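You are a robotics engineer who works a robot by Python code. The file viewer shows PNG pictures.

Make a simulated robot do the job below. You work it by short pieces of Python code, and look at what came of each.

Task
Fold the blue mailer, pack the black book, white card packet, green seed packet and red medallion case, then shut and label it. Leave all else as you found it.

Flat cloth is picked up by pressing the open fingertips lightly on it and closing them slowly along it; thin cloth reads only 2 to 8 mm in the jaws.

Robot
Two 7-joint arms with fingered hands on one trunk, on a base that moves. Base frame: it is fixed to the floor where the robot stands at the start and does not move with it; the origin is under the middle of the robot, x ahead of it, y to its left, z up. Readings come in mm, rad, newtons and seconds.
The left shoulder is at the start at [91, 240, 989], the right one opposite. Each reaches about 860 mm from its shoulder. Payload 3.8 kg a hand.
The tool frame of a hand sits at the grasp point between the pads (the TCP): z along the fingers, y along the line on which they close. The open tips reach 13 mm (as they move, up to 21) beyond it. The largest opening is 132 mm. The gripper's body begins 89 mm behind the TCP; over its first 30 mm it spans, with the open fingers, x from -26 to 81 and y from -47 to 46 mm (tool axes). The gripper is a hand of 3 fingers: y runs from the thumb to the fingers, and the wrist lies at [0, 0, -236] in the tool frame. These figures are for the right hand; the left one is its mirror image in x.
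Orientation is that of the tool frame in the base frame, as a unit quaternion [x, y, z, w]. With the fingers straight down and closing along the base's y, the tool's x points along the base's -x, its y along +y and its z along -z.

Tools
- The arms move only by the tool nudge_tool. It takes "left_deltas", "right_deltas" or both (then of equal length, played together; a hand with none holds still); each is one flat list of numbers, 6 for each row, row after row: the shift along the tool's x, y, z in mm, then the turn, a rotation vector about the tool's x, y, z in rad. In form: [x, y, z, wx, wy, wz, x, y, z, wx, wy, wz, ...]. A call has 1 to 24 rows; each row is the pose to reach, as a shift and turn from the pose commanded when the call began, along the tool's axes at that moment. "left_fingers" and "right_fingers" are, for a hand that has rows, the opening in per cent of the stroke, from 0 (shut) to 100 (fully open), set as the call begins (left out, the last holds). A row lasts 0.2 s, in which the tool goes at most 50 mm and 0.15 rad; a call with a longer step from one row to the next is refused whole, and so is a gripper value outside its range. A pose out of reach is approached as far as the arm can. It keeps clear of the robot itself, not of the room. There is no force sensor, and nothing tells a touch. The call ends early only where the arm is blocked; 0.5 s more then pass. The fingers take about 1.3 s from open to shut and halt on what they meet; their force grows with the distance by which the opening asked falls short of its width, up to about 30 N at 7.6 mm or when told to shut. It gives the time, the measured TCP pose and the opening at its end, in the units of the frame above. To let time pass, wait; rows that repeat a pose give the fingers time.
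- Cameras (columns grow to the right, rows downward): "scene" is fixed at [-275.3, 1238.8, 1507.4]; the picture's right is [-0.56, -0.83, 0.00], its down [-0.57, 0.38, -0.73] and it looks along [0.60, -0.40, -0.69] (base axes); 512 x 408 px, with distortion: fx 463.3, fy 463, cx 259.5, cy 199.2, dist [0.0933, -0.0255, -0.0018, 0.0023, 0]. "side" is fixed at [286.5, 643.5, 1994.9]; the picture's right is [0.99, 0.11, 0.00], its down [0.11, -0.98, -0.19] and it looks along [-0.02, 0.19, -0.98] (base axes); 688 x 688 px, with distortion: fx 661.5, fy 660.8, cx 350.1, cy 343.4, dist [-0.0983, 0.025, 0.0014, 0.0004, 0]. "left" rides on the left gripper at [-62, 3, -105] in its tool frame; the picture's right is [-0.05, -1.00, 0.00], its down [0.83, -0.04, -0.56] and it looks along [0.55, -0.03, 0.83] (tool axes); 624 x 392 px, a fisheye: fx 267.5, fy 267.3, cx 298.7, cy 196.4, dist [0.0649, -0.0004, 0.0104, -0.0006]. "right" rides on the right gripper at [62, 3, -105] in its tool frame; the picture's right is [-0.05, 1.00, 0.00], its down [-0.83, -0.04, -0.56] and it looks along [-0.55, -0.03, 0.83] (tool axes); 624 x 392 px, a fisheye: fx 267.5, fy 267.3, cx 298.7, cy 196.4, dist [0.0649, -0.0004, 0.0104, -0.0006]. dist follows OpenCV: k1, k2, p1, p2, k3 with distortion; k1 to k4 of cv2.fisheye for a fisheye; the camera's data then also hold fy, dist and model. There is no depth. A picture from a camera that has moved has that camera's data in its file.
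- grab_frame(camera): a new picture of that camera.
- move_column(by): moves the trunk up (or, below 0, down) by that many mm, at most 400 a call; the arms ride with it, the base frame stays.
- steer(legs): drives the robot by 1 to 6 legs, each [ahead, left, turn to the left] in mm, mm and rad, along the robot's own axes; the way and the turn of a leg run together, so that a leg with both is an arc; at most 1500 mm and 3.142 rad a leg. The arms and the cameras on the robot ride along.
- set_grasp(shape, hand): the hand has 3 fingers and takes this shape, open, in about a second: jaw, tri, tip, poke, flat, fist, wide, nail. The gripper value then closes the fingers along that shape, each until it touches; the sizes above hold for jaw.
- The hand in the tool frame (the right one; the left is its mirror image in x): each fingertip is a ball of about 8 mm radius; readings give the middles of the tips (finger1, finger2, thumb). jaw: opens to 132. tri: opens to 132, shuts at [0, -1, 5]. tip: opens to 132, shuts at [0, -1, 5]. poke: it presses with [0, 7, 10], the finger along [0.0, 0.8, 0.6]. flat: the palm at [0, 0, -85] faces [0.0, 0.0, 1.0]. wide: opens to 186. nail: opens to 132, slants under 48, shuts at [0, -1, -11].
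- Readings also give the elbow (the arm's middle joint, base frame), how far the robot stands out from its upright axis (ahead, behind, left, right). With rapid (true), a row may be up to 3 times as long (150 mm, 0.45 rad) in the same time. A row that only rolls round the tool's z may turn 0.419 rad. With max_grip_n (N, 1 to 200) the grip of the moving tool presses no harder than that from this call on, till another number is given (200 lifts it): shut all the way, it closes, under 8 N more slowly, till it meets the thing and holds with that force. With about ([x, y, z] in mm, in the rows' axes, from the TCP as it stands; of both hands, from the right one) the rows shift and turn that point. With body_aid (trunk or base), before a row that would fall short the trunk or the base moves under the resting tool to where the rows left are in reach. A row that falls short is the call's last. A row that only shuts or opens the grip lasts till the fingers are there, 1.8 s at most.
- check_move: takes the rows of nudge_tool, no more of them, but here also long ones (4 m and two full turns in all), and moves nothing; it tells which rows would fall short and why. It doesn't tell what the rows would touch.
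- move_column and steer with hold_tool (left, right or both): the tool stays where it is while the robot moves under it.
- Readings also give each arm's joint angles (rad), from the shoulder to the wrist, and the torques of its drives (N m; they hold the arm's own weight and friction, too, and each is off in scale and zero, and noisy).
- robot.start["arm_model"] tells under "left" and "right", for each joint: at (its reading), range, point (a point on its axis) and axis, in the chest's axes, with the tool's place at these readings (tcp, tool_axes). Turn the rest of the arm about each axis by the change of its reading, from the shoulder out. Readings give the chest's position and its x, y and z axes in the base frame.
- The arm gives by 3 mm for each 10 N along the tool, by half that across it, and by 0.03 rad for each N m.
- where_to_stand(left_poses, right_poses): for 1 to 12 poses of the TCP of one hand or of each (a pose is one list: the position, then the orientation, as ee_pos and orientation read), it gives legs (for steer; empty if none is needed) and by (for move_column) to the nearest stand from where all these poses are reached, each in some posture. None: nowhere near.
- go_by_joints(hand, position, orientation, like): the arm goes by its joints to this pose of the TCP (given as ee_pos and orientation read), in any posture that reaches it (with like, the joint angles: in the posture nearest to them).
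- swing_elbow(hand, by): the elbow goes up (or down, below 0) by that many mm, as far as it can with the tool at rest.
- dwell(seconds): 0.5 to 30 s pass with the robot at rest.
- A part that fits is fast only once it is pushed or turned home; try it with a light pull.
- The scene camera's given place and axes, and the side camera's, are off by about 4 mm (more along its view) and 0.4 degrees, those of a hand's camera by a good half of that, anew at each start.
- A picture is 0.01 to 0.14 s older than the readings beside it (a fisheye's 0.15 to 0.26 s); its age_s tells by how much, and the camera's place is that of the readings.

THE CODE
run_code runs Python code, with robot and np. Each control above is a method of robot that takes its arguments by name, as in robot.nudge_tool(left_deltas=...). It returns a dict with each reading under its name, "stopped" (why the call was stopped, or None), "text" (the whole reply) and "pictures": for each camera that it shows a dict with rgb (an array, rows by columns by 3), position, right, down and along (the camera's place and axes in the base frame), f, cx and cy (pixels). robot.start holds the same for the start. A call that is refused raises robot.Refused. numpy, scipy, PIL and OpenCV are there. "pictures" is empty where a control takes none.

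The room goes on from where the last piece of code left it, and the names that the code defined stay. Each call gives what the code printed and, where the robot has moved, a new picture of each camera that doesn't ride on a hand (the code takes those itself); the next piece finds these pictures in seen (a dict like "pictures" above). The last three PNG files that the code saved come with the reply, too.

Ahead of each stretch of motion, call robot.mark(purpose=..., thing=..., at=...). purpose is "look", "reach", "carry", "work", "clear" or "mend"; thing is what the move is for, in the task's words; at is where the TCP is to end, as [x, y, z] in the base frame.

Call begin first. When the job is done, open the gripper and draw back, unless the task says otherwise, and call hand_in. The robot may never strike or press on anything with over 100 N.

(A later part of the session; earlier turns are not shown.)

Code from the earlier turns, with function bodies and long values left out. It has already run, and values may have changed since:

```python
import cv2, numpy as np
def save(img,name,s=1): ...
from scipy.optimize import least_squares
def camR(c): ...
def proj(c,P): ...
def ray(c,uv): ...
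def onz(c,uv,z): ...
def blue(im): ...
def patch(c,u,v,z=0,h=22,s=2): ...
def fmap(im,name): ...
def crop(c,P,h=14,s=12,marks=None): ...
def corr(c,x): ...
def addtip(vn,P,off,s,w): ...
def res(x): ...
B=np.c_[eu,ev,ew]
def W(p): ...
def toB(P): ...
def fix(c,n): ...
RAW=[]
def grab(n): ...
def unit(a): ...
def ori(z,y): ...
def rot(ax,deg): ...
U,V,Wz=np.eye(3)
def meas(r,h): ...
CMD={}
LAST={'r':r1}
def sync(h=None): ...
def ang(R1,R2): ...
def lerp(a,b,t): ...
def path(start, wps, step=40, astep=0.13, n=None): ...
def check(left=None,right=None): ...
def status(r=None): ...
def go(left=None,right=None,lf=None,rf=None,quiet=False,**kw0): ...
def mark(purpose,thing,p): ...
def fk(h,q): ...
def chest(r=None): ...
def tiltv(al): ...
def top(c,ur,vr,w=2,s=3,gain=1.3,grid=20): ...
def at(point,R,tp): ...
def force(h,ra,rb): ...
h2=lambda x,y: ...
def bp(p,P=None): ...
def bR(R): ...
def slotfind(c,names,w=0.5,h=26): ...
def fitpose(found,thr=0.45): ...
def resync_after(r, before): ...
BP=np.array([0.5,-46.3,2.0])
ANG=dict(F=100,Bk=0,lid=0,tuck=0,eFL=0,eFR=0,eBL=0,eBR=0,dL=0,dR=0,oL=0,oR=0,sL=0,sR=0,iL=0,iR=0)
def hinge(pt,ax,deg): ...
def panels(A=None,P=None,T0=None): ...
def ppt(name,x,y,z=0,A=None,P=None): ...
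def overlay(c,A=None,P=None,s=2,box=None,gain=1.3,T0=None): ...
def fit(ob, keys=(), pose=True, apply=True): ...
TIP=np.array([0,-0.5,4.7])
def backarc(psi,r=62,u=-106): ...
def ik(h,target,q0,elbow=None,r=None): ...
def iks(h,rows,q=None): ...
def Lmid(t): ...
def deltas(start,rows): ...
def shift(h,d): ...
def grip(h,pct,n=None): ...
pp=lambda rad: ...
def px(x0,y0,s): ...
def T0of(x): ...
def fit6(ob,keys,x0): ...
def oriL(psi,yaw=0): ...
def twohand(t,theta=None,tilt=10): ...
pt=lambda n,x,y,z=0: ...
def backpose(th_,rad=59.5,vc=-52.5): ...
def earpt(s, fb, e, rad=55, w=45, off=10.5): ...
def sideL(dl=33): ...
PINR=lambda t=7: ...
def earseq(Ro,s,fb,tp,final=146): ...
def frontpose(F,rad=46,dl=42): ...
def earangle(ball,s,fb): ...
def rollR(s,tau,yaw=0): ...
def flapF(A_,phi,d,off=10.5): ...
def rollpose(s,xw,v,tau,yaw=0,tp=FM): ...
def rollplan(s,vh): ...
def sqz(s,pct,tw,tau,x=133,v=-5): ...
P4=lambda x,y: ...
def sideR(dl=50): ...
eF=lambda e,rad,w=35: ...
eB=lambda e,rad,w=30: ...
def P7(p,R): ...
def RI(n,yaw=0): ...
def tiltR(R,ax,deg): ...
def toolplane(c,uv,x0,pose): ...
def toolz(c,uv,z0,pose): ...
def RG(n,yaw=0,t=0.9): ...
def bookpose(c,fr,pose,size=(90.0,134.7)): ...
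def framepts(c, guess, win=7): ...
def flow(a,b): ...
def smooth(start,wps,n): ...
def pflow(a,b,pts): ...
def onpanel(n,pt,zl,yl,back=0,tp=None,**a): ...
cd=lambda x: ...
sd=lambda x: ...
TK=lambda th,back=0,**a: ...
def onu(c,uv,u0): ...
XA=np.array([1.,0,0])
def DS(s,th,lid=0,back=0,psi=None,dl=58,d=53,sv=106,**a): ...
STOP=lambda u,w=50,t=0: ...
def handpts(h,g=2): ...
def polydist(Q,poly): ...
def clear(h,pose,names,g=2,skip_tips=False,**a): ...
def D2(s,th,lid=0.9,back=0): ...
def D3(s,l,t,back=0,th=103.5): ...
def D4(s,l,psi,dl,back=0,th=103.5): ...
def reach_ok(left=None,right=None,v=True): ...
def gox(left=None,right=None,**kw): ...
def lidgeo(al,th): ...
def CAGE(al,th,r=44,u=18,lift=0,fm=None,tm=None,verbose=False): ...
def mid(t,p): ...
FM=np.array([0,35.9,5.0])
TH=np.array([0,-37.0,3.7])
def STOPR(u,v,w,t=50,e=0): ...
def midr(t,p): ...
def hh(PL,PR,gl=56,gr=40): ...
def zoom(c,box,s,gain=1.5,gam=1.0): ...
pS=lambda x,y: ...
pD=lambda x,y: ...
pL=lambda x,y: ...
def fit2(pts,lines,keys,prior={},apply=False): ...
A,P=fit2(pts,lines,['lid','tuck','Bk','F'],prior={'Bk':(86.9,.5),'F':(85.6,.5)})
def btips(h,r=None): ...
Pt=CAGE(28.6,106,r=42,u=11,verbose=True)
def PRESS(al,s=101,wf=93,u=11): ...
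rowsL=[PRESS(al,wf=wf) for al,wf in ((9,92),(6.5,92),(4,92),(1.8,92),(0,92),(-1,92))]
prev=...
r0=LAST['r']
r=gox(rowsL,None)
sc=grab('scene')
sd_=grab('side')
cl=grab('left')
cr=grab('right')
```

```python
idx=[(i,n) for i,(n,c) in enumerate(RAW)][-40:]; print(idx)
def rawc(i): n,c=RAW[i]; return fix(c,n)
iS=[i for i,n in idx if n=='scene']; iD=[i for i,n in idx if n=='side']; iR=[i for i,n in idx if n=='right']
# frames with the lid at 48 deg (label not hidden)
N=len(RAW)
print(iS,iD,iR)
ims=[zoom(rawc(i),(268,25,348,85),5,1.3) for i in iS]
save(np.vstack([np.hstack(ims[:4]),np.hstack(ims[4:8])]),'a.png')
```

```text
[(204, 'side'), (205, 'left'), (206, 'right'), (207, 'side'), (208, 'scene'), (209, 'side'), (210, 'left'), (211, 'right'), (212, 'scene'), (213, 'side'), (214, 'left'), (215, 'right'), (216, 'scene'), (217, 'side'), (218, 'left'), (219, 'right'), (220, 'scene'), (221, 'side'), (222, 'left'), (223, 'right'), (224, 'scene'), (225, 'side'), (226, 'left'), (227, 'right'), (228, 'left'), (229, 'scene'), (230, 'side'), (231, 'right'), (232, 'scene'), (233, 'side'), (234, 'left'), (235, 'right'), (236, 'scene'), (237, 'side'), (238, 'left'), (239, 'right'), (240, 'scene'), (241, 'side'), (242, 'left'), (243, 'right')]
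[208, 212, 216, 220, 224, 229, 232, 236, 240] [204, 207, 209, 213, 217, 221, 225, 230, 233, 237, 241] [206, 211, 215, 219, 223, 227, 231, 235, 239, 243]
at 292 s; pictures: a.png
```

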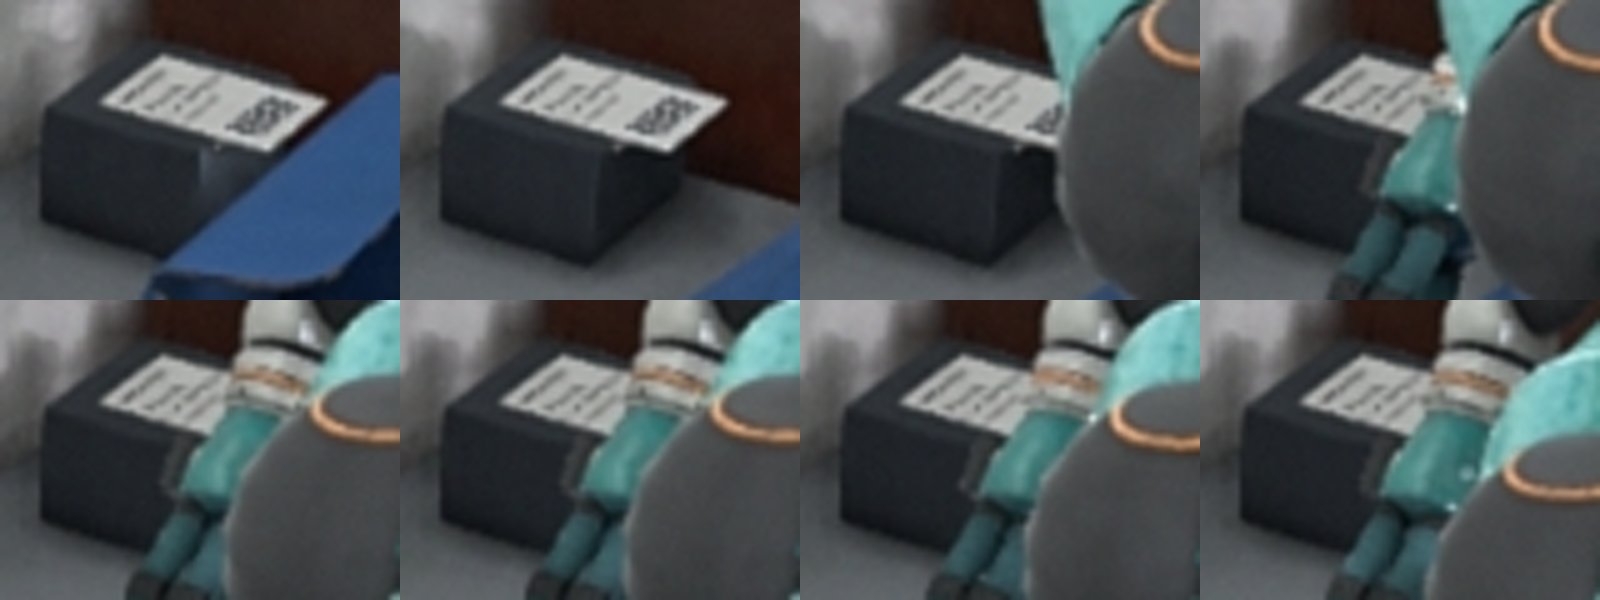

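```python
s212=rawc(212); d213=rawc(213); r211=rawc(211); r215=rawc(215)
save(zoom(s212,(272,28,342,82),16,1.6,0.8),'a.png')
save(zoom(d213,(570,600,688,688),10,1.4,0.8),'b.png')
save(np.vstack([zoom(r211,(0,110,140,250),6,1.0,0.9)[:800],zoom(r215,(0,80,140,220),6,1.0,0.9)[:800]]),'c.png')
# all hand pictures in which the label centre is well in view
Lc=W(np.array([355,260,72.]))
for i,(n,c) in enumerate(RAW):
    if n in('left','right'):
        cc=fix(c,n); d=Lc-cc['position']; cosang=(d@camR(cc)[2])/np.linalg.norm(d); uv=proj(cc,Lc)[0]
        if cosang>0.5 and 20<uv[0]<600 and 20<uv[1]<370 and toB(cc['position'])[2]>110: print(i,n,np.round(uv),round(np.linalg.norm(d)),np.round(toB(cc['position'])))
```

```text
31 left [105. 127.] 719 [-298.  -23.  173.]
33 left [105. 128.] 719 [-298.  -23.  173.]
38 left [105. 128.] 719 [-298.  -23.  173.]
41 left [228. 183.] 654 [-225.  -39.  126.]
92 left [179. 229.] 816 [-282. -240.  177.]
95 left [122. 275.] 699 [-151. -207.  191.]
98 left [ 52. 355.] 659 [-104. -206.  150.]
182 left [445. 354.] 440 [ 13.  20. 210.]
184 left [445. 353.] 438 [ 16.  21. 211.]
187 left [357.  73.] 672 [-260.  102.  290.]
196 left [343. 234.] 706 [-301.  100.  280.]
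199 left [209. 213.] 674 [-238.  -11.  241.]
202 left [129.  73.] 604 [-131.  -61.  231.]
203 right [ 69. 256.] 411 [138. -50. 233.]
205 left [148.  54.] 616 [-133. -105.  164.]
206 right [ 45. 215.] 427 [ 141. -100.  154.]
210 left [148.  54.] 616 [-133. -105.  164.]
211 right [ 45. 215.] 427 [ 141. -100.  154.]
218 left [441. 338.] 534 [-51.  -7. 294.]
222 left [441. 338.] 534 [-51.  -7. 294.]
226 left [417. 316.] 536 [-47. -56. 231.]
228 left [417. 316.] 536 [-47. -56. 231.]
234 left [413. 324.] 532 [-48. -49. 231.]
238 left [433. 345.] 526 [-48. -49. 208.]
at 292 s; pictures: a.png, b.png, c.png
```

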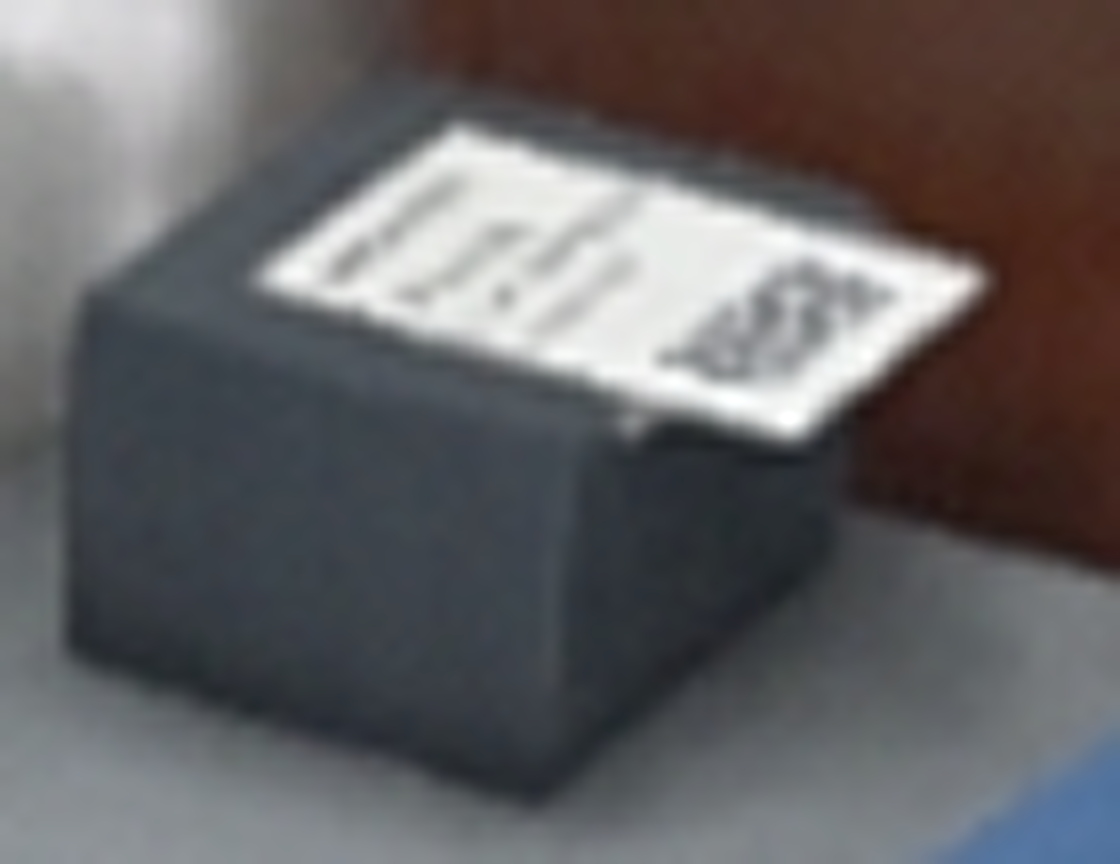

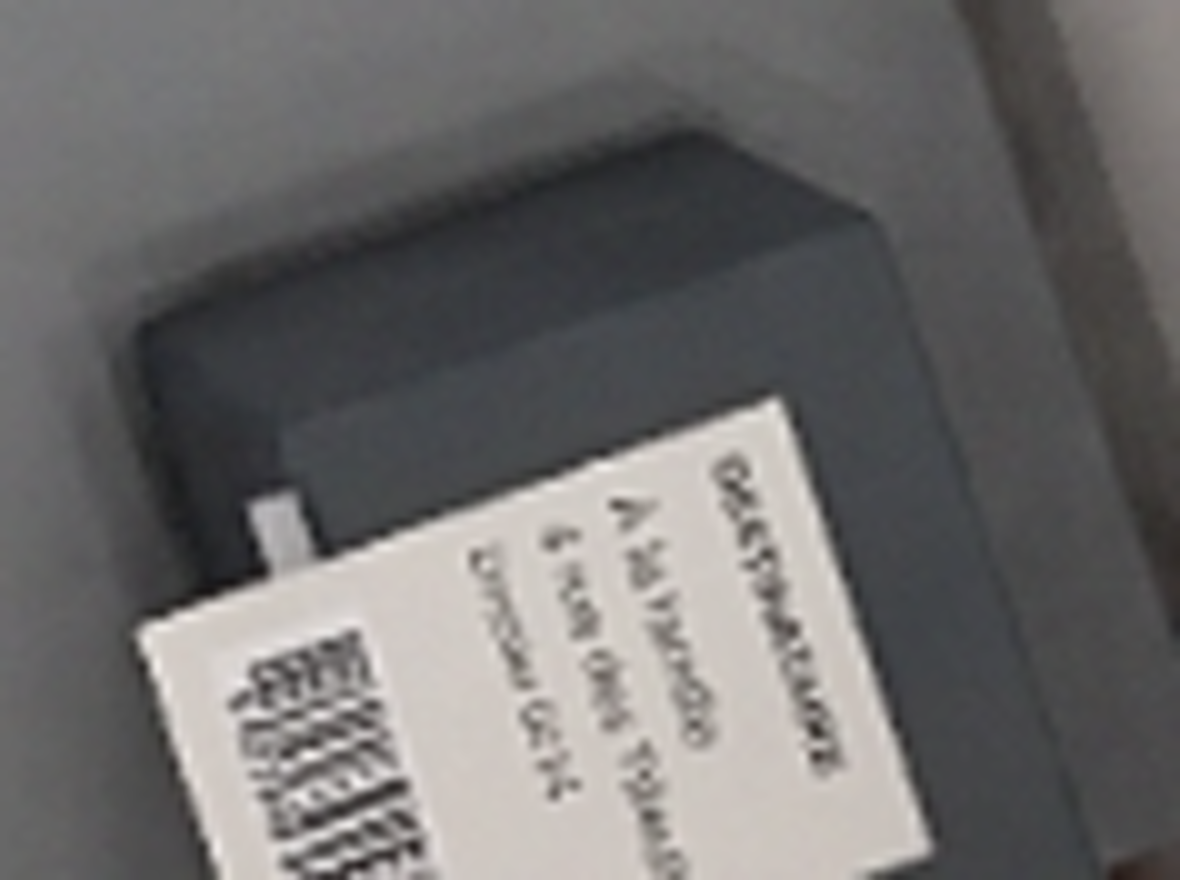

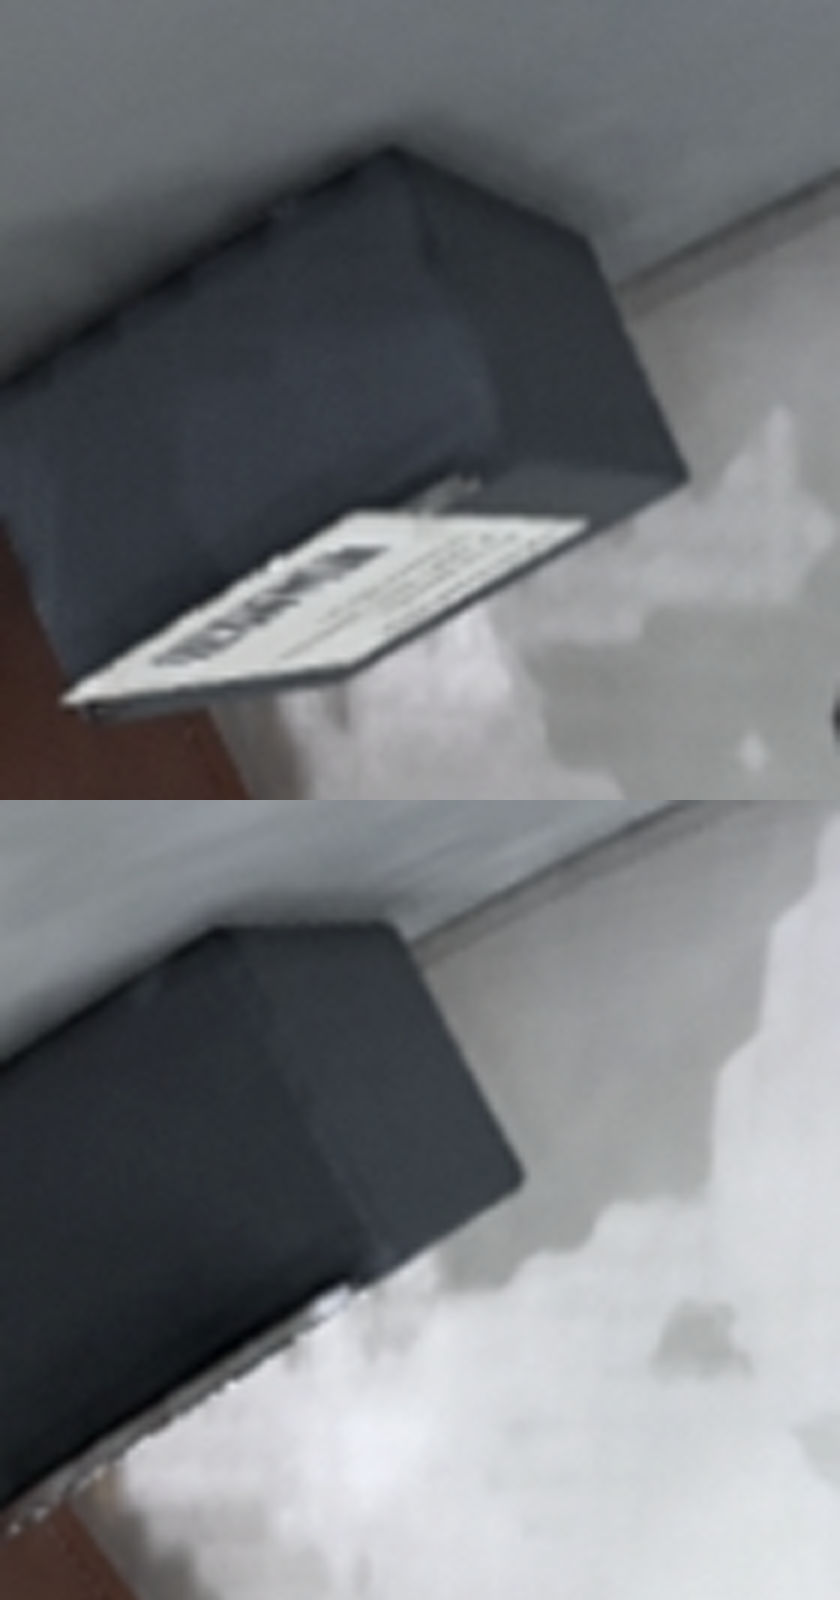

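```python
qS=lambda x,y:np.array([272+(x+.5)/16-.5,28+(y+.5)/16-.5])
qD=lambda x,y:np.array([570+(x+.5)/10-.5,600+(y+.5)/10-.5])
qR=lambda x,y:np.array([(x+.5)/6-.5,110+(y+.5)/6-.5])
qR2=lambda x,y:np.array([(x+.5)/6-.5,80+(y-800+.5)/6-.5])
def tri2(ob):
    def f(x): return np.concatenate([(proj(c,W(x))[0]-uv)*np.linalg.norm(W(x)-c['position'])/c['f'] for c,uv in ob])
    s=least_squares(f,[350,260,72.]); return np.round(s.x,1),np.round(s.fun,1)
obs={'FL':[(s212,qS(797,444)),(d213,qD(134,628)),(r211,qR(357,510))],
     'BL':[(s212,qS(245,282)),(d213,qD(780,394)),(r211,qR(592,521))],
     'BR':[(s212,qS(457,120)),(d213,qD(936,853)),(r211,qR(352,667))],
     'FR':[(s212,qS(998,272)),(r211,qR(58,703))],
     'barFL':[(s212,qS(632,432)),(d213,qD(245,503))],
     'holdTopFL':[(s212,qS(578,425)),(d213,qD(280,425)),(r215,qR2(372,1282))],
     'holdBotFL':[(s212,qS(542,803)),(d213,qD(135,328)),(r211,qR(393,147)),(r215,qR2(222,926))],
     'holdTopBL':[(s212,qS(85,293)),(d213,qD(875,215)),(r211,qR(692,478)),(r215,qR2(527,1183))]}
for k,o in obs.items(): print(k,*tri2(o))
print(toB(r215['position']))
for p in ((230,1385),(100,1470),(330,1300)):
    d=B.T@ray(r215,qR2(*p)); o=toB(r215['position']); print([np.round(o+d*(v-o[1])/d[1],1) for v in (205,230)])
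for w_ in (72,75,78): print(w_,[np.round(toB(onz(d213,qD(*p),802+w_)),1) for p in ((134,628),(780,394),(936,853),(245,503),(297,488),(280,425))])
```

```text
FL [291.1 197.1  74.6] [-0.7 -1.1 -0.7 -0.  -0.5 -0.5]
BL [290.7 312.4  75.9] [ 0.7 -0.9  0.3 -0.1  0.2 -1.1]
BR [366.9 311.1  78.2] [ 0.1 -0.5 -0.2  0.6  0.5 -0.9]
FR [364.9 193.7  77.3] [-0.1  0.1 -0.   0.1]
barFL [278.5 222.5  74.1] [ 0.9  0.2  0.6 -0.6]
holdTopFL [275.4 231.2  72.2] [ 1.5  2.5  1.4  6.7  6.  -3.6]
holdBotFL [272.3 232.3   0.4] [ 0.2  0.2  0.6  1.7 -1.5 -1.3  2.8 -0.1]
holdTopBL [271.9 337.5  73.4] [-0.7  0.5  0.1  2.4 -2.1 -0.5  3.7 -0.6]
[ 145.  -109.7   66.4]
[array([306.1, 205. ,  73.8]), array([318.8, 230. ,  74.4])]
[array([338.6, 205. ,  73.7]), array([354. , 230. ,  74.3])]
[array([280.1, 205. ,  70.5]), array([290.9, 230. ,  70.8])]
72 [array([292.2, 198.3,  72. ]), array([292.1, 313.5,  72. ]), array([369.1, 313.6,  72. ]), array([279.5, 222.3,  72. ]), array([280. , 231.3,  72. ]), array([269.7, 232. ,  72. ])]
75 [array([291.1, 197.6,  75. ]), array([291. , 312.4,  75. ]), array([367.8, 312.5,  75. ]), array([278.4, 221.5,  75. ]), array([278.9, 230.5,  75. ]), array([268.7, 231.2,  75. ])]
78 [array([290. , 196.8,  78. ]), array([289.9, 311.4,  78. ]), array([366.5, 311.5,  78. ]), array([277.4, 220.8,  78. ]), array([277.9, 229.7,  78. ]), array([267.6, 230.4,  78. ])]
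at 292 s; pictures: none, as the robot has not moved
```

```python
LABW=74.5
def HR(psi,beta):  # fingers on top, pointing ahead, yawed to the left by psi, pitched down by beta about the label's width
    return rot(U,-beta)@rot(Wz,psi)@ori((0,1,0),(0,0,1))
q0=LAST['r']['right_joint angles']
for psi,beta in ((0,20),(25,20),(35,20),(45,20)):
    Rp=HR(psi,beta); Pp=at((335,209,LABW),Rp,TIP)
    Rq=rot(Wz,3.4)@HR(psi,beta+14); Pq=at((3,-12,105),Rq,TIP)
    print(psi,beta,'wrist',np.round(Pp[0]-236*Rp[:,2]),np.round(Pq[0]-236*Rq[:,2]),'turn',round(ang(CMD['right'][1],Rp),2))
    rows=path(CMD['right'],[Pp],n=8); q=q0
    for t in rows: q,e,el=ik('right',t,q)
    print('  pick',np.round(q,2).tolist(),round(e,1),np.round(el))
    for t in path(Pp,[Pq],n=8): q,e,el=ik('right',t,q)
    print('  place',' '.join('%.2f'%a for a in q),round(e,1),np.round(el))
    up=lambda P,d:(P[0]+[0,0,d],P[1])
    print('  ',reach_ok(None,[Pp,up(Pp,50),up(Pq,30),Pq],v=False).split('\n')[0])
```

```text
0 20 wrist [335. -17. 157.] [  15. -211.  240.] turn 1.66
  pick [0.63, 0.94, -0.68, 1.49, -0.06, -0.52, 1.24] 0.0 [ 450. -287.  215.]
  place 0.58 0.28 -0.87 2.18 -0.30 -1.67 0.94 0.0 [ 267. -289.  100.]
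   every row is in reach
25 20 wrist [437.   4. 150.] [ 115. -186.  227.] turn 1.33
  pick [0.82, 1.1, -1.03, 1.19, 0.21, 0.24, 1.25] 0.0 [ 469. -266.  275.]
  place 0.57 0.67 -0.82 2.26 0.15 -1.10 1.03 0.0 [ 384. -290.  148.]
   every row is in reach
35 20 wrist [473.  24. 142.] [ 150. -167.  216.] turn 1.21
  pick [0.9, 1.04, -1.11, 0.93, 0.1, 0.59, 1.39] 0.0 [ 452. -244.  274.]
  place 0.63 0.84 -0.89 2.22 0.28 -0.78 1.09 0.0 [ 425. -282.  190.]
   every row is in reach
45 20 wrist [505.  49. 133.] [ 181. -142.  201.] turn 1.11
  pick [1.01, 0.83, -1.1, 0.4, -0.04, 1.06, 1.46] 0.0 [ 396. -201.  257.]
  place 0.78 1.00 -1.08 2.13 0.31 -0.42 1.23 0.0 [ 452. -264.  244.]
   every row is in reach
at 292 s; pictures: scene, side
```

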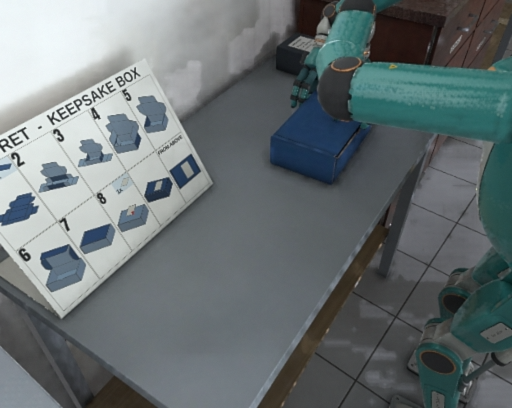

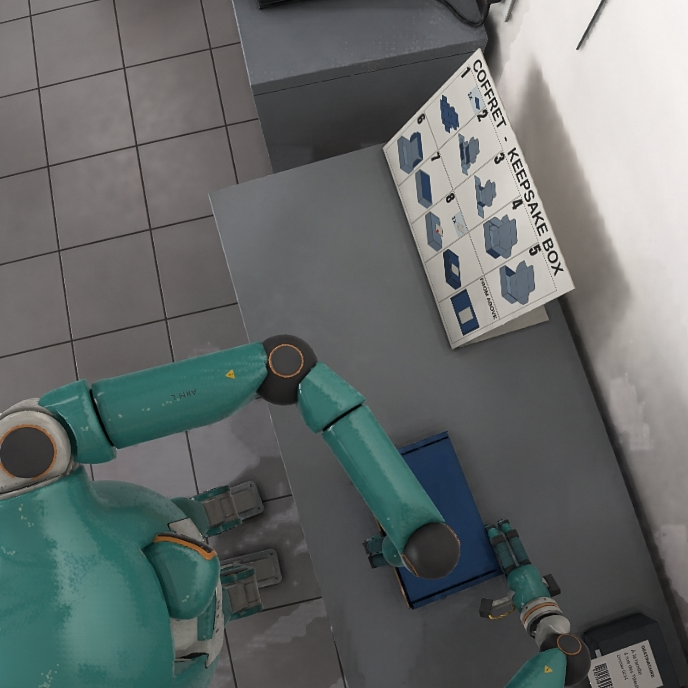

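```python
def HR(psi,beta,tau=0,yaw=0): return rot(Wz,yaw)@rot(U,-tau)@rot(Wz,psi)@rot(U,-beta)@ori((0,1,0),(0,0,1))
def boxd(X,lo,hi): 
    d=np.maximum(np.maximum(np.array(lo)-X,X-np.array(hi)),0); return np.linalg.norm(d,axis=1)
def obst(h,Pq,g):
    H=handpts(h,g); X=H[:,:3]@Pq[1].T+Pq[0]; Xb=(X-np.r_[BP[:2],0])@rot(Wz,BP[2])
    return dict(box=round((boxd(Xb,(-127,-86,0),(127,81,80))-H[:,3]).min()),holder=round((boxd(X,(268,221,0),(392,340,74))-H[:,3]).min()),label=round((boxd(X,(291,197,74),(367,312,75))-H[:,3]).min()),table=round((X[:,2]-H[:,3]).min()+1.5))
Rp=HR(25,7); Ppick=at((331,209.5,LABW+0.5),Rp,TIP); Ppre=(Ppick[0]-42*Rp[:,2],Rp)
P0=CMD['right']
def midr(t,p): return (np.array(p,float),lerp(P0,Ppre,t)[1])
wps=[midr(0,P0[0]+[22,10,22]),midr(0.15,(165,140,98)),midr(0.6,(275,135,102)),midr(1,Ppre[0]+[-2,-16,3]),Ppre]
rowsR=smooth(P0,wps,15); prev=P0
for Pq in rowsR+[Ppick]:
    print(np.round(Pq[0]),round(np.linalg.norm(Pq[0]-prev[0])),round(ang(Pq[1],prev[1]),3),obst('right',Pq,34)); prev=Pq
L0=CMD['left']
Lw=(bp([-92,28,140]),bR(rot(V,-28)@ori((0,0,-1),(0,-1,0))))
print(Lw[1][:,2])
rowsL=smooth(L0,[(L0[0]+[0,0,25],L0[1]),Lw],10); prev=L0
for Pq in rowsL:
    print(np.round(Pq[0]),round(ang(Pq[1],prev[1]),3),obst('left',Pq,55)); prev=Pq
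t=reach_ok(rowsL+[rowsL[-1]]*5,rowsR)
iks('right',rowsR[2::3]); iks('left',rowsL[4::5])
```

```text
[ 70. 134.  44.] 6 0.0 {'box': -3, 'holder': 110, 'label': 115, 'table': 17}
[ 84. 139.  56.] 19 0.0 {'box': 1, 'holder': 104, 'label': 107, 'table': 29}
[110. 142.  72.] 31 0.059 {'box': 6, 'holder': 97, 'label': 97, 'table': 45}
[146. 141.  89.] 40 0.096 {'box': 19, 'holder': 91, 'label': 86, 'table': 61}
[178. 139.  98.] 33 0.121 {'box': 44, 'holder': 87, 'label': 74, 'table': 70}
[203. 138.  99.] 25 0.135 {'box': 65, 'holder': 87, 'label': 71, 'table': 70}
[227. 137. 100.] 24 0.135 {'box': 88, 'holder': 83, 'label': 69, 'table': 70}
[251. 136. 101.] 24 0.135 {'box': 112, 'holder': 79, 'label': 62, 'table': 66}
[274. 136. 101.] 23 0.135 {'box': 135, 'holder': 76, 'label': 55, 'table': 61}
[294. 139.  97.] 20 0.135 {'box': 154, 'holder': 73, 'label': 51, 'table': 53}
[313. 143.  93.] 20 0.139 {'box': 174, 'holder': 68, 'label': 46, 'table': 44}
[330. 147.  89.] 19 0.131 {'box': 189, 'holder': 63, 'label': 42, 'table': 36}
[343. 154.  85.] 15 0.103 {'box': 191, 'holder': 57, 'label': 36, 'table': 30}
[349. 164.  82.] 12 0.03 {'box': 194, 'holder': 47, 'label': 28, 'table': 26}
[351. 168.  81.] 4 0.0 {'box': 196, 'holder': 44, 'label': 25, 'table': 25}
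[333. 205.  76.] 42 0.0 {'box': 180, 'holder': 6, 'label': 15, 'table': 20}
[ 0.5  0.  -0.9]
[ 11. -28.  98.] 0.0 {'box': 2, 'holder': 316, 'label': 322, 'table': 83}
[ 10. -27. 113.] 0.0 {'box': 17, 'holder': 320, 'label': 326, 'table': 98}
[ -2. -18. 121.] 0.06 {'box': 25, 'holder': 329, 'label': 336, 'table': 106}
[-18.  -6. 124.] 0.076 {'box': 29, 'holder': 339, 'label': 347, 'table': 110}
[-34.   6. 127.] 0.074 {'box': 32, 'holder': 347, 'label': 356, 'table': 114}
[-50.  18. 131.] 0.074 {'box': 36, 'holder': 356, 'label': 366, 'table': 118}
[-66.  30. 134.] 0.076 {'box': 38, 'holder': 365, 'label': 377, 'table': 120}
[-82.  42. 137.] 0.073 {'box': 40, 'holder': 375, 'label': 388, 'table': 122}
[-93.  50. 139.] 0.051 {'box': 42, 'holder': 382, 'label': 396, 'table': 123}
[-97.  53. 140.] 0.017 {'box': 42, 'holder': 385, 'label': 399, 'table': 124}
every row is in reach
left fingertips at the last pose, as now bent (base frame): [[372.0, 663.0, 932.0], [382.0, 644.0, 942.0], [440.0, 686.0, 938.0]]
right fingertips at the last pose, as now bent (base frame): [[685.0, 320.0, 907.0], [702.0, 303.0, 907.0], [688.0, 306.0, 858.0]]
right [110. 142.  72.] 1.59 0.70 -2.05 0.80 -0.05 1.02 1.34 err 0.0 elbow [ 315. -127.  378.]
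right [203. 138.  99.] 1.46 1.08 -1.83 1.16 -0.02 0.75 1.27 err 0.0 elbow [ 425. -188.  388.]
right [274. 136. 101.] 1.08 1.28 -1.44 1.35 0.20 0.52 1.04 err 0.0 elbow [ 485. -259.  347.]
right [330. 147.  89.] 0.60 1.17 -0.85 1.36 0.42 0.35 0.75 err 0.0 elbow [ 493. -317.  263.]
right [351. 168.  81.] 0.54 1.06 -0.72 1.27 0.44 0.34 0.70 err 0.0 elbow [ 477. -317.  231.]
left [-34.   6. 127.] 1.45 0.64 -1.16 1.54 -1.57 1.44 1.22 err 0.0 elbow [-346. -125.  351.]
left [-97.  53. 140.] 1.30 0.87 -1.05 1.54 -1.44 1.22 0.92 err 0.0 elbow [-424. -160.  340.]
at 292 s; pictures: scene, side
```

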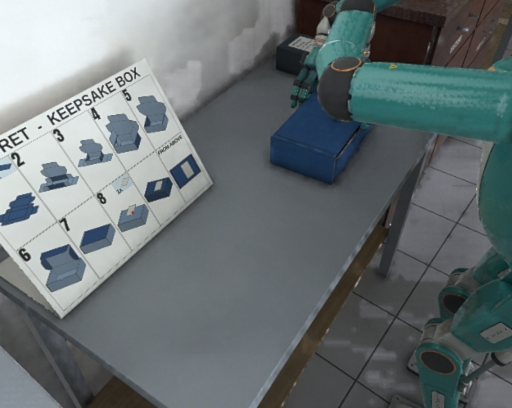

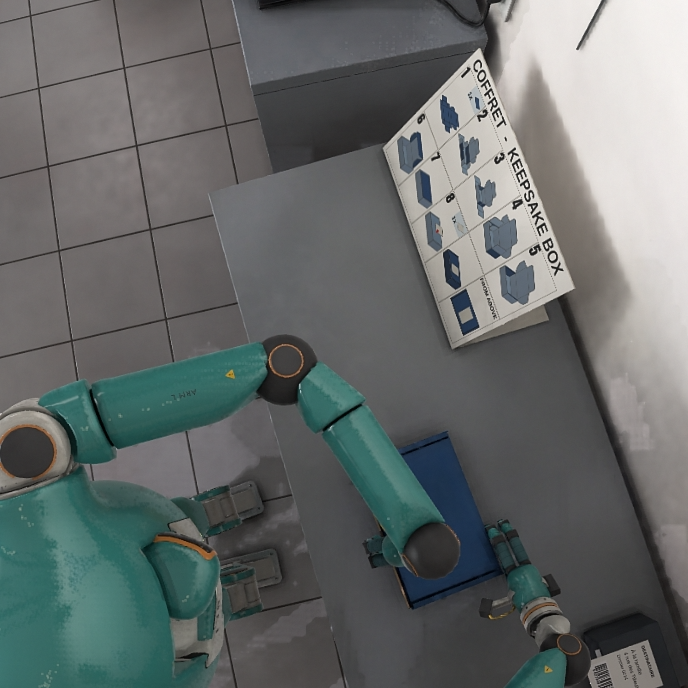

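```python
wps=[midr(0,P0[0]+[16,15,18]),midr(0.15,(165,146,100)),midr(0.6,(275,137,102)),midr(1,Ppre[0]+[-2,-16,3]),Ppre]
rowsR=smooth(P0,wps,15)
print([obst('right',Pq,34)['box'] for Pq in rowsR[:6]],max(ang(a[1],b[1]) for a,b in zip([P0]+rowsR,rowsR)),max(np.linalg.norm(a[0]-b[0]) for a,b in zip([P0]+rowsR,rowsR)))
mark('reach','label',Ppick[0])
r=gox(rowsL,rowsR)
sc=grab('scene'); sd_=grab('side'); cl=grab('left'); cr=grab('right')
def drawlab(im,c,s,pts,col=(255,255,0),off=(0,0)):
    q=np.array(list(pts)+[pts[0]],float); X=np.vstack([np.linspace(a,b,10) for a,b in zip(q,q[1:])]); uv=(proj(c,W(X))-off+.5)*s-.5
    for a,b in zip(uv,uv[1:]): cv2.line(im,tuple(int(round(t*8)) for t in a),tuple(int(round(t*8)) for t in b),col,1,cv2.LINE_AA,3)
    return im
LAB=[(291,197,LABW),(367,197,LABW),(367,312,LABW),(291,312,LABW)]
save(np.hstack([zoom(sc,(250,20,410,190),5,1.8,0.85)[:800,:800], cv2.resize(overlay(sd_,s=3,box=(320,330,680,688)),(800,800))]),'a.png')
save(np.vstack([overlay(cl,s=2,gain=1.2),drawlab(zoom(cr,(0,0,624,392),2,1.2),cr,2,LAB)]),'b.png')
```

```text
[-2, 5, 11, 21, 45, 65] 0.13969409841168262 40.27598522760193
STOPPED stopped in row 9 (right hand): the arm was blocked; the commanded pose is now the measured one
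clock: 294.6
left_ee_pos: [399.7, 649.0, 936.8]
left_orientation: [0.833, -0.518, 0.159, 0.111]
left_grip_width: 54.3
left_shape: jaw
left_fingertips: [[-12.1, 34.3, 5.3], [12.1, 34.6, 5.2], [0.2, -37.1, 4.5]]
left_joint angles: [1.29, 0.763, -0.976, 1.55, -1.578, 1.37, 1.031]
left_joint torques: [16.87, 4.28, 7.06, 2.01, 0.1, -0.19, -0.04]
left_elbow: [101.9, 868.2, 1123.4]
right_ee_pos: [619.5, 410.1, 918.9]
right_orientation: [0.002, 0.859, 0.507, 0.07]
right_grip_width: 34.0
right_shape: jaw
right_fingertips: [[11.5, 25.3, 4.7], [-11.0, 24.4, 4.8], [-0.3, -26.5, 4.0]]
right_joint angles: [1.475, 1.164, -1.923, 1.243, 0.351, 0.672, 1.011]
right_joint torques: [11.5, 9.64, 1.85, -4.83, 0.39, 0.24, 0.02]
right_elbow: [378.2, 74.9, 1197.8]
left joints allow a turn about the tool's z of: [4.014, -1.92]
right joints allow a turn about the tool's z of: [2.269, -4.712]
trunk travel left (down, up): [-480.0, 1.0]
robot x, y, heading: [-39.8, 401.9, 0.404]
stands out: [636.0, 280.0, 450.0, 539.0]
chest position: [-52.9, 398.1, 1182.6]
chest axes: [[0.9125, 0.3875, -0.1309], [-0.391, 0.9204, -0.0012], [0.12, 0.0523, 0.9914]]
stopped in row 9 (right hand): the arm was blocked; the commanded pose is now the measured one
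left p [-78.9  37.3 134.8] err [ 18.  -15.5  -5.2] aerr [-1.5  5.6 -0.4] g 54.3 q 1.29 0.76 -0.98 1.55 -1.58 1.37 1.03 elb [-397. -151.  321.]
right p [226.8 146.4 116.9] err [-123.7  -21.1   35.7] aerr [-11.1 -20.2  35.9] g 34.0 q 1.48 1.16 -1.92 1.24 0.35 0.67 1.01 elb [ 441. -207.  396.]
Traceback (most recent call last):
  File "code154", line 6, in <module>
    r=gox(rowsL,rowsR)
  File "code136", line 10, in gox
    return go(left,right,**kw)
  File "code13", line 64, in go
    print('STOPPED',r['stopped']); print(r['text']); status(); raise RuntimeError('stopped')
                                                               ^^^^^^^^^^^^^^^^^^^^^^^^^^^^^
RuntimeError: stopped
at 295 s; pictures: scene, side
```

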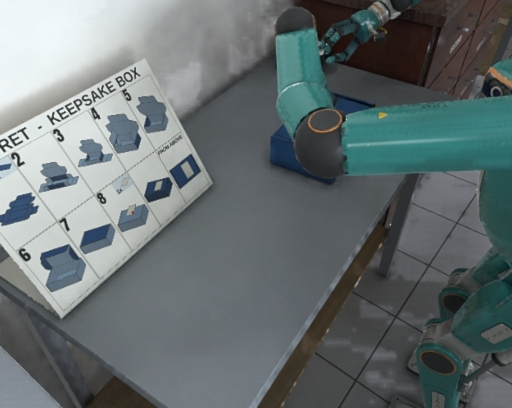

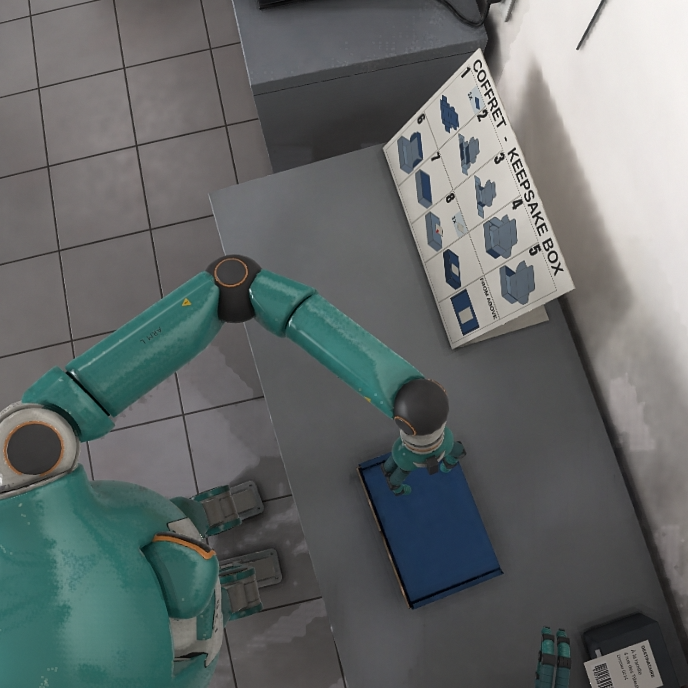

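```python
sync()
sc=grab('scene'); sd_=grab('side'); cl=grab('left'); cr=grab('right')
for Pq in rowsR[5:10]: print('wrist',np.round(Pq[0]-236*Pq[1][:,2]),'tcp',np.round(Pq[0]))
print('now wrist',CMD['right'][0]-236*CMD['right'][1][:,2])
save(zoom(sc,(280,0,512,130),6,1.8,0.8),'a.png')
save(np.vstack([zoom(cl,(0,0,624,392),2,1.2),zoom(cr,(0,0,624,392),2,1.2)]),'b.png')
save(zoom(rawc(212),(280,0,512,130),6,1.8,0.8),'c.png')
```

```text
wrist [379.  74. 240.] tcp [201. 143. 101.]
wrist [403.  46. 225.] tcp [226. 141. 101.]
wrist [423.  20. 210.] tcp [250. 139. 102.]
wrist [438.  -4. 193.] tcp [274. 138. 101.]
wrist [446. -22. 174.] tcp [293. 141.  98.]
now wrist [404.8  39.6 229.2]
at 295 s; pictures: a.png, b.png, c.png
```

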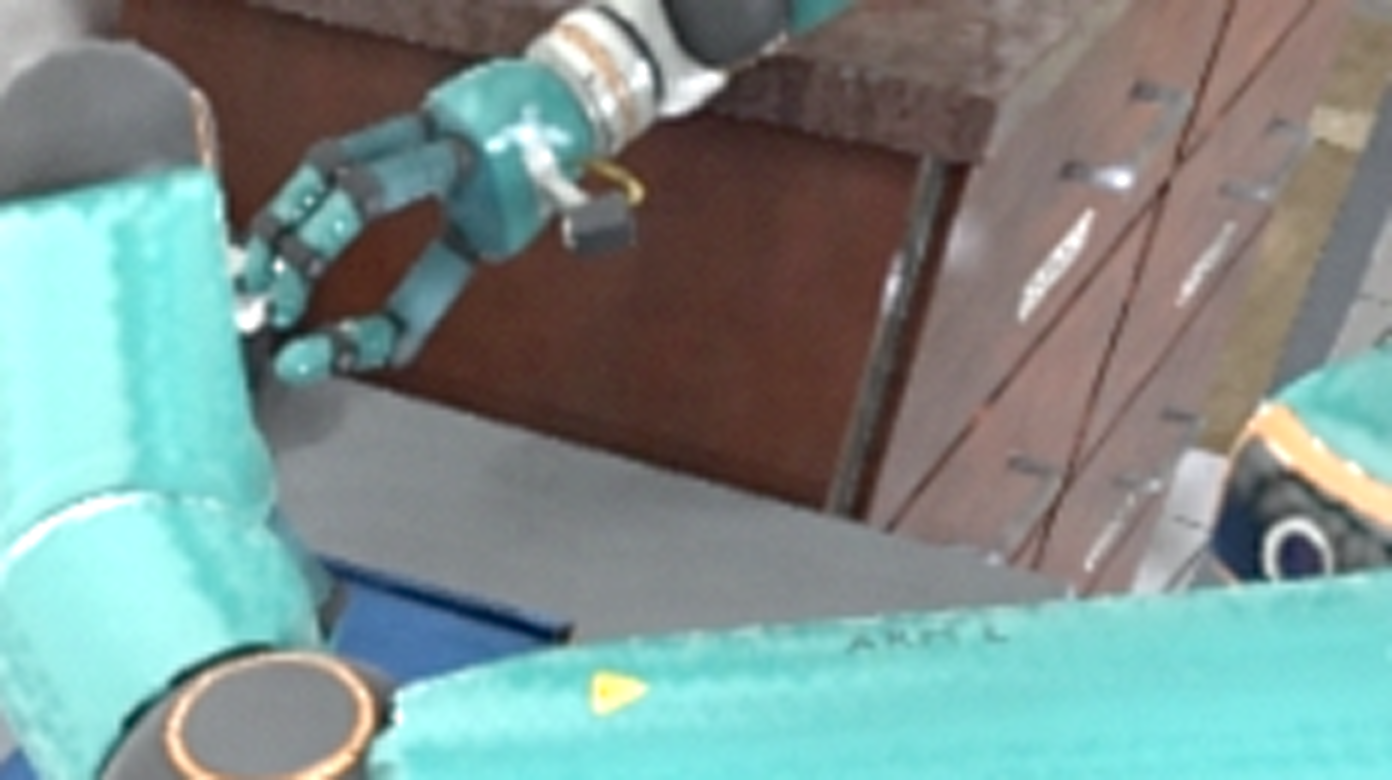

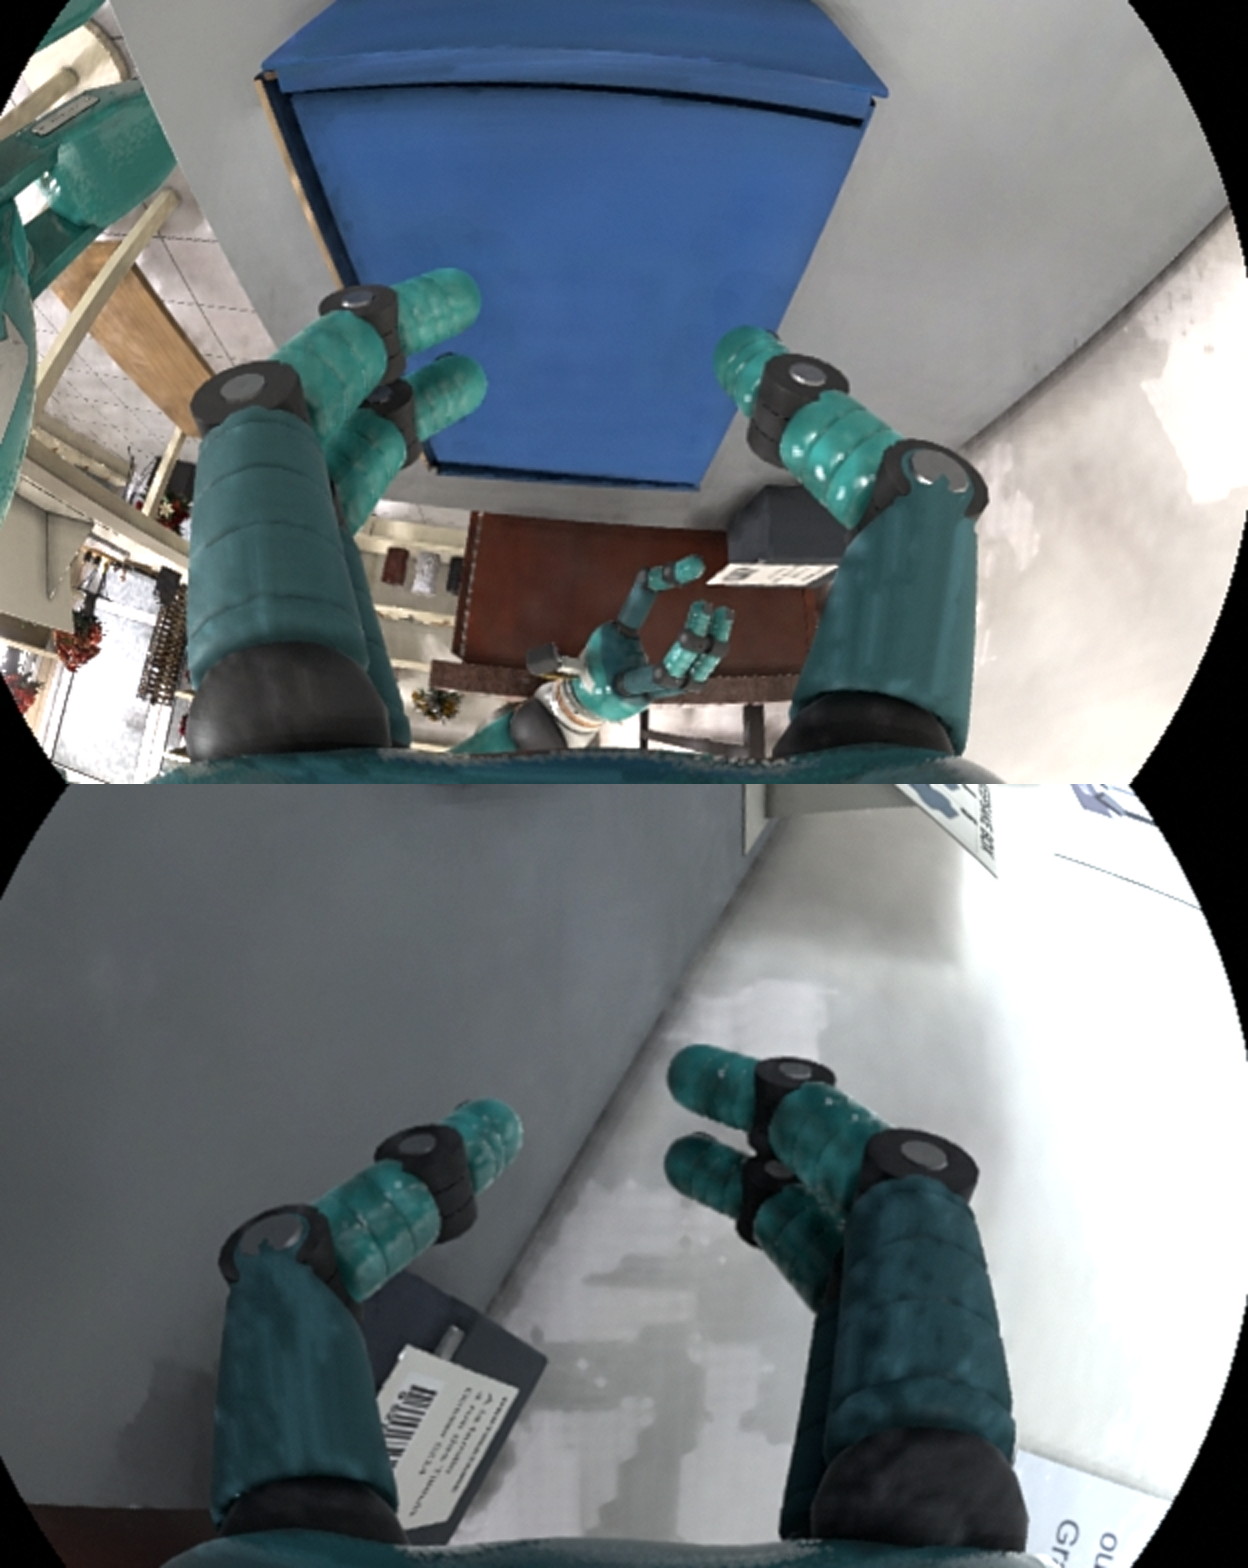

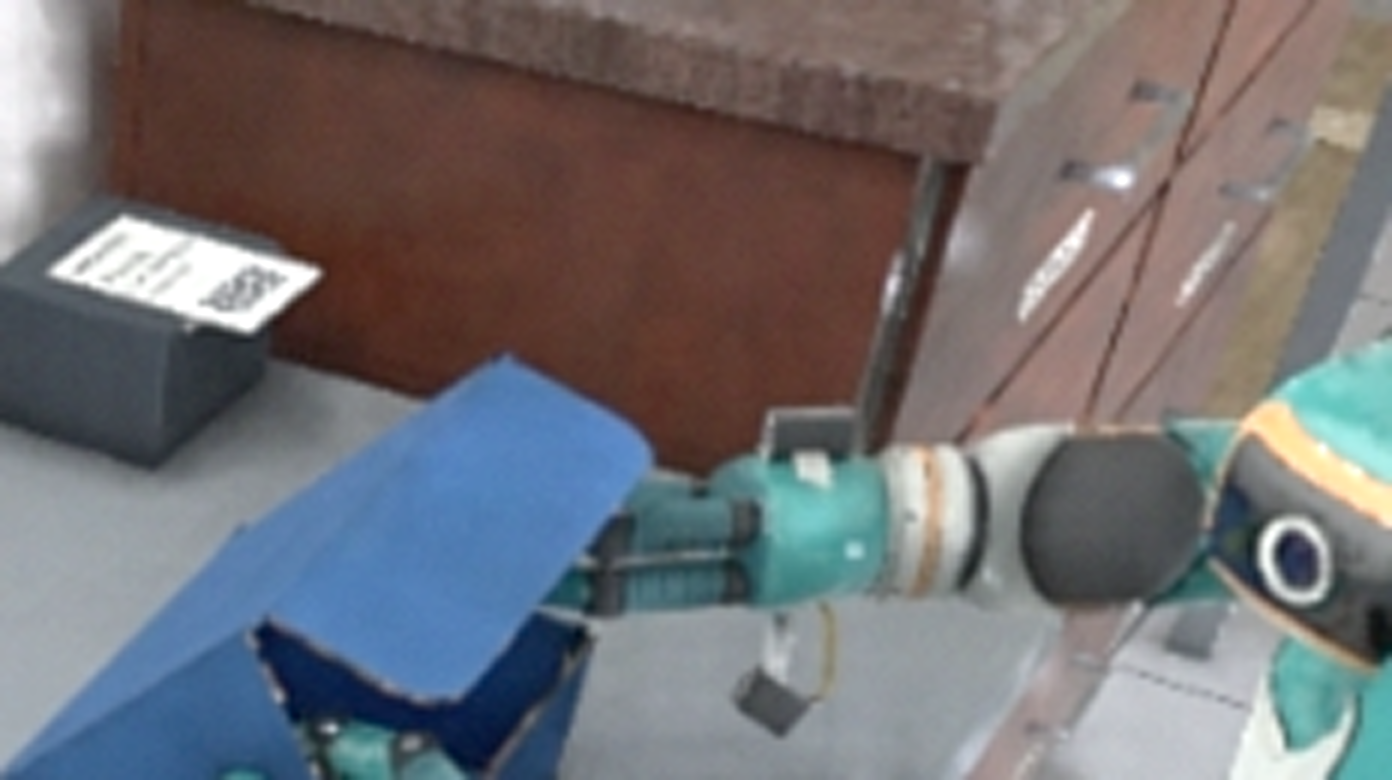

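```python
qS=lambda x,y:np.array([280+(x+.5)/6-.5,(y+.5)/6-.5])
print('slab corner top',*tri2([(sc,qS(993,103)),(cl,h2(430,690))]))
print('slab corner bottom',*tri2([(sc,qS(980,163)),(cl,h2(431,661))]))
ims=[]
for i in (41,199,196,187):
    c=rawc(i); uv=proj(c,W(np.array([470,-90,190.])))[0]; print(i,uv,toB(c['position']))
    ims.append(zoom(c,(0,0,624,392),1,1.2))
save(np.vstack([np.hstack(ims[:2]),np.hstack(ims[2:])]),'a.png')
save(zoom(cl,(190,240,430,385),6,1.6,0.8),'b.png')
```

```text
slab corner top [423.5 -82.8 196.6] [-0.6 -1.1 -0.8 -1.1]
slab corner bottom [428.1 -85.2 167.5] [0.5 1.1 0.7 1.1]
41 [233.3  22.3] [-224.5  -38.6  125.6]
199 [ 45.7 210. ] [-238.4  -10.6  241. ]
196 [211.  269.4] [-300.9   99.8  279.6]
187 [214.1 112.7] [-260.4  102.   289.8]
at 295 s; pictures: a.png, b.png
```

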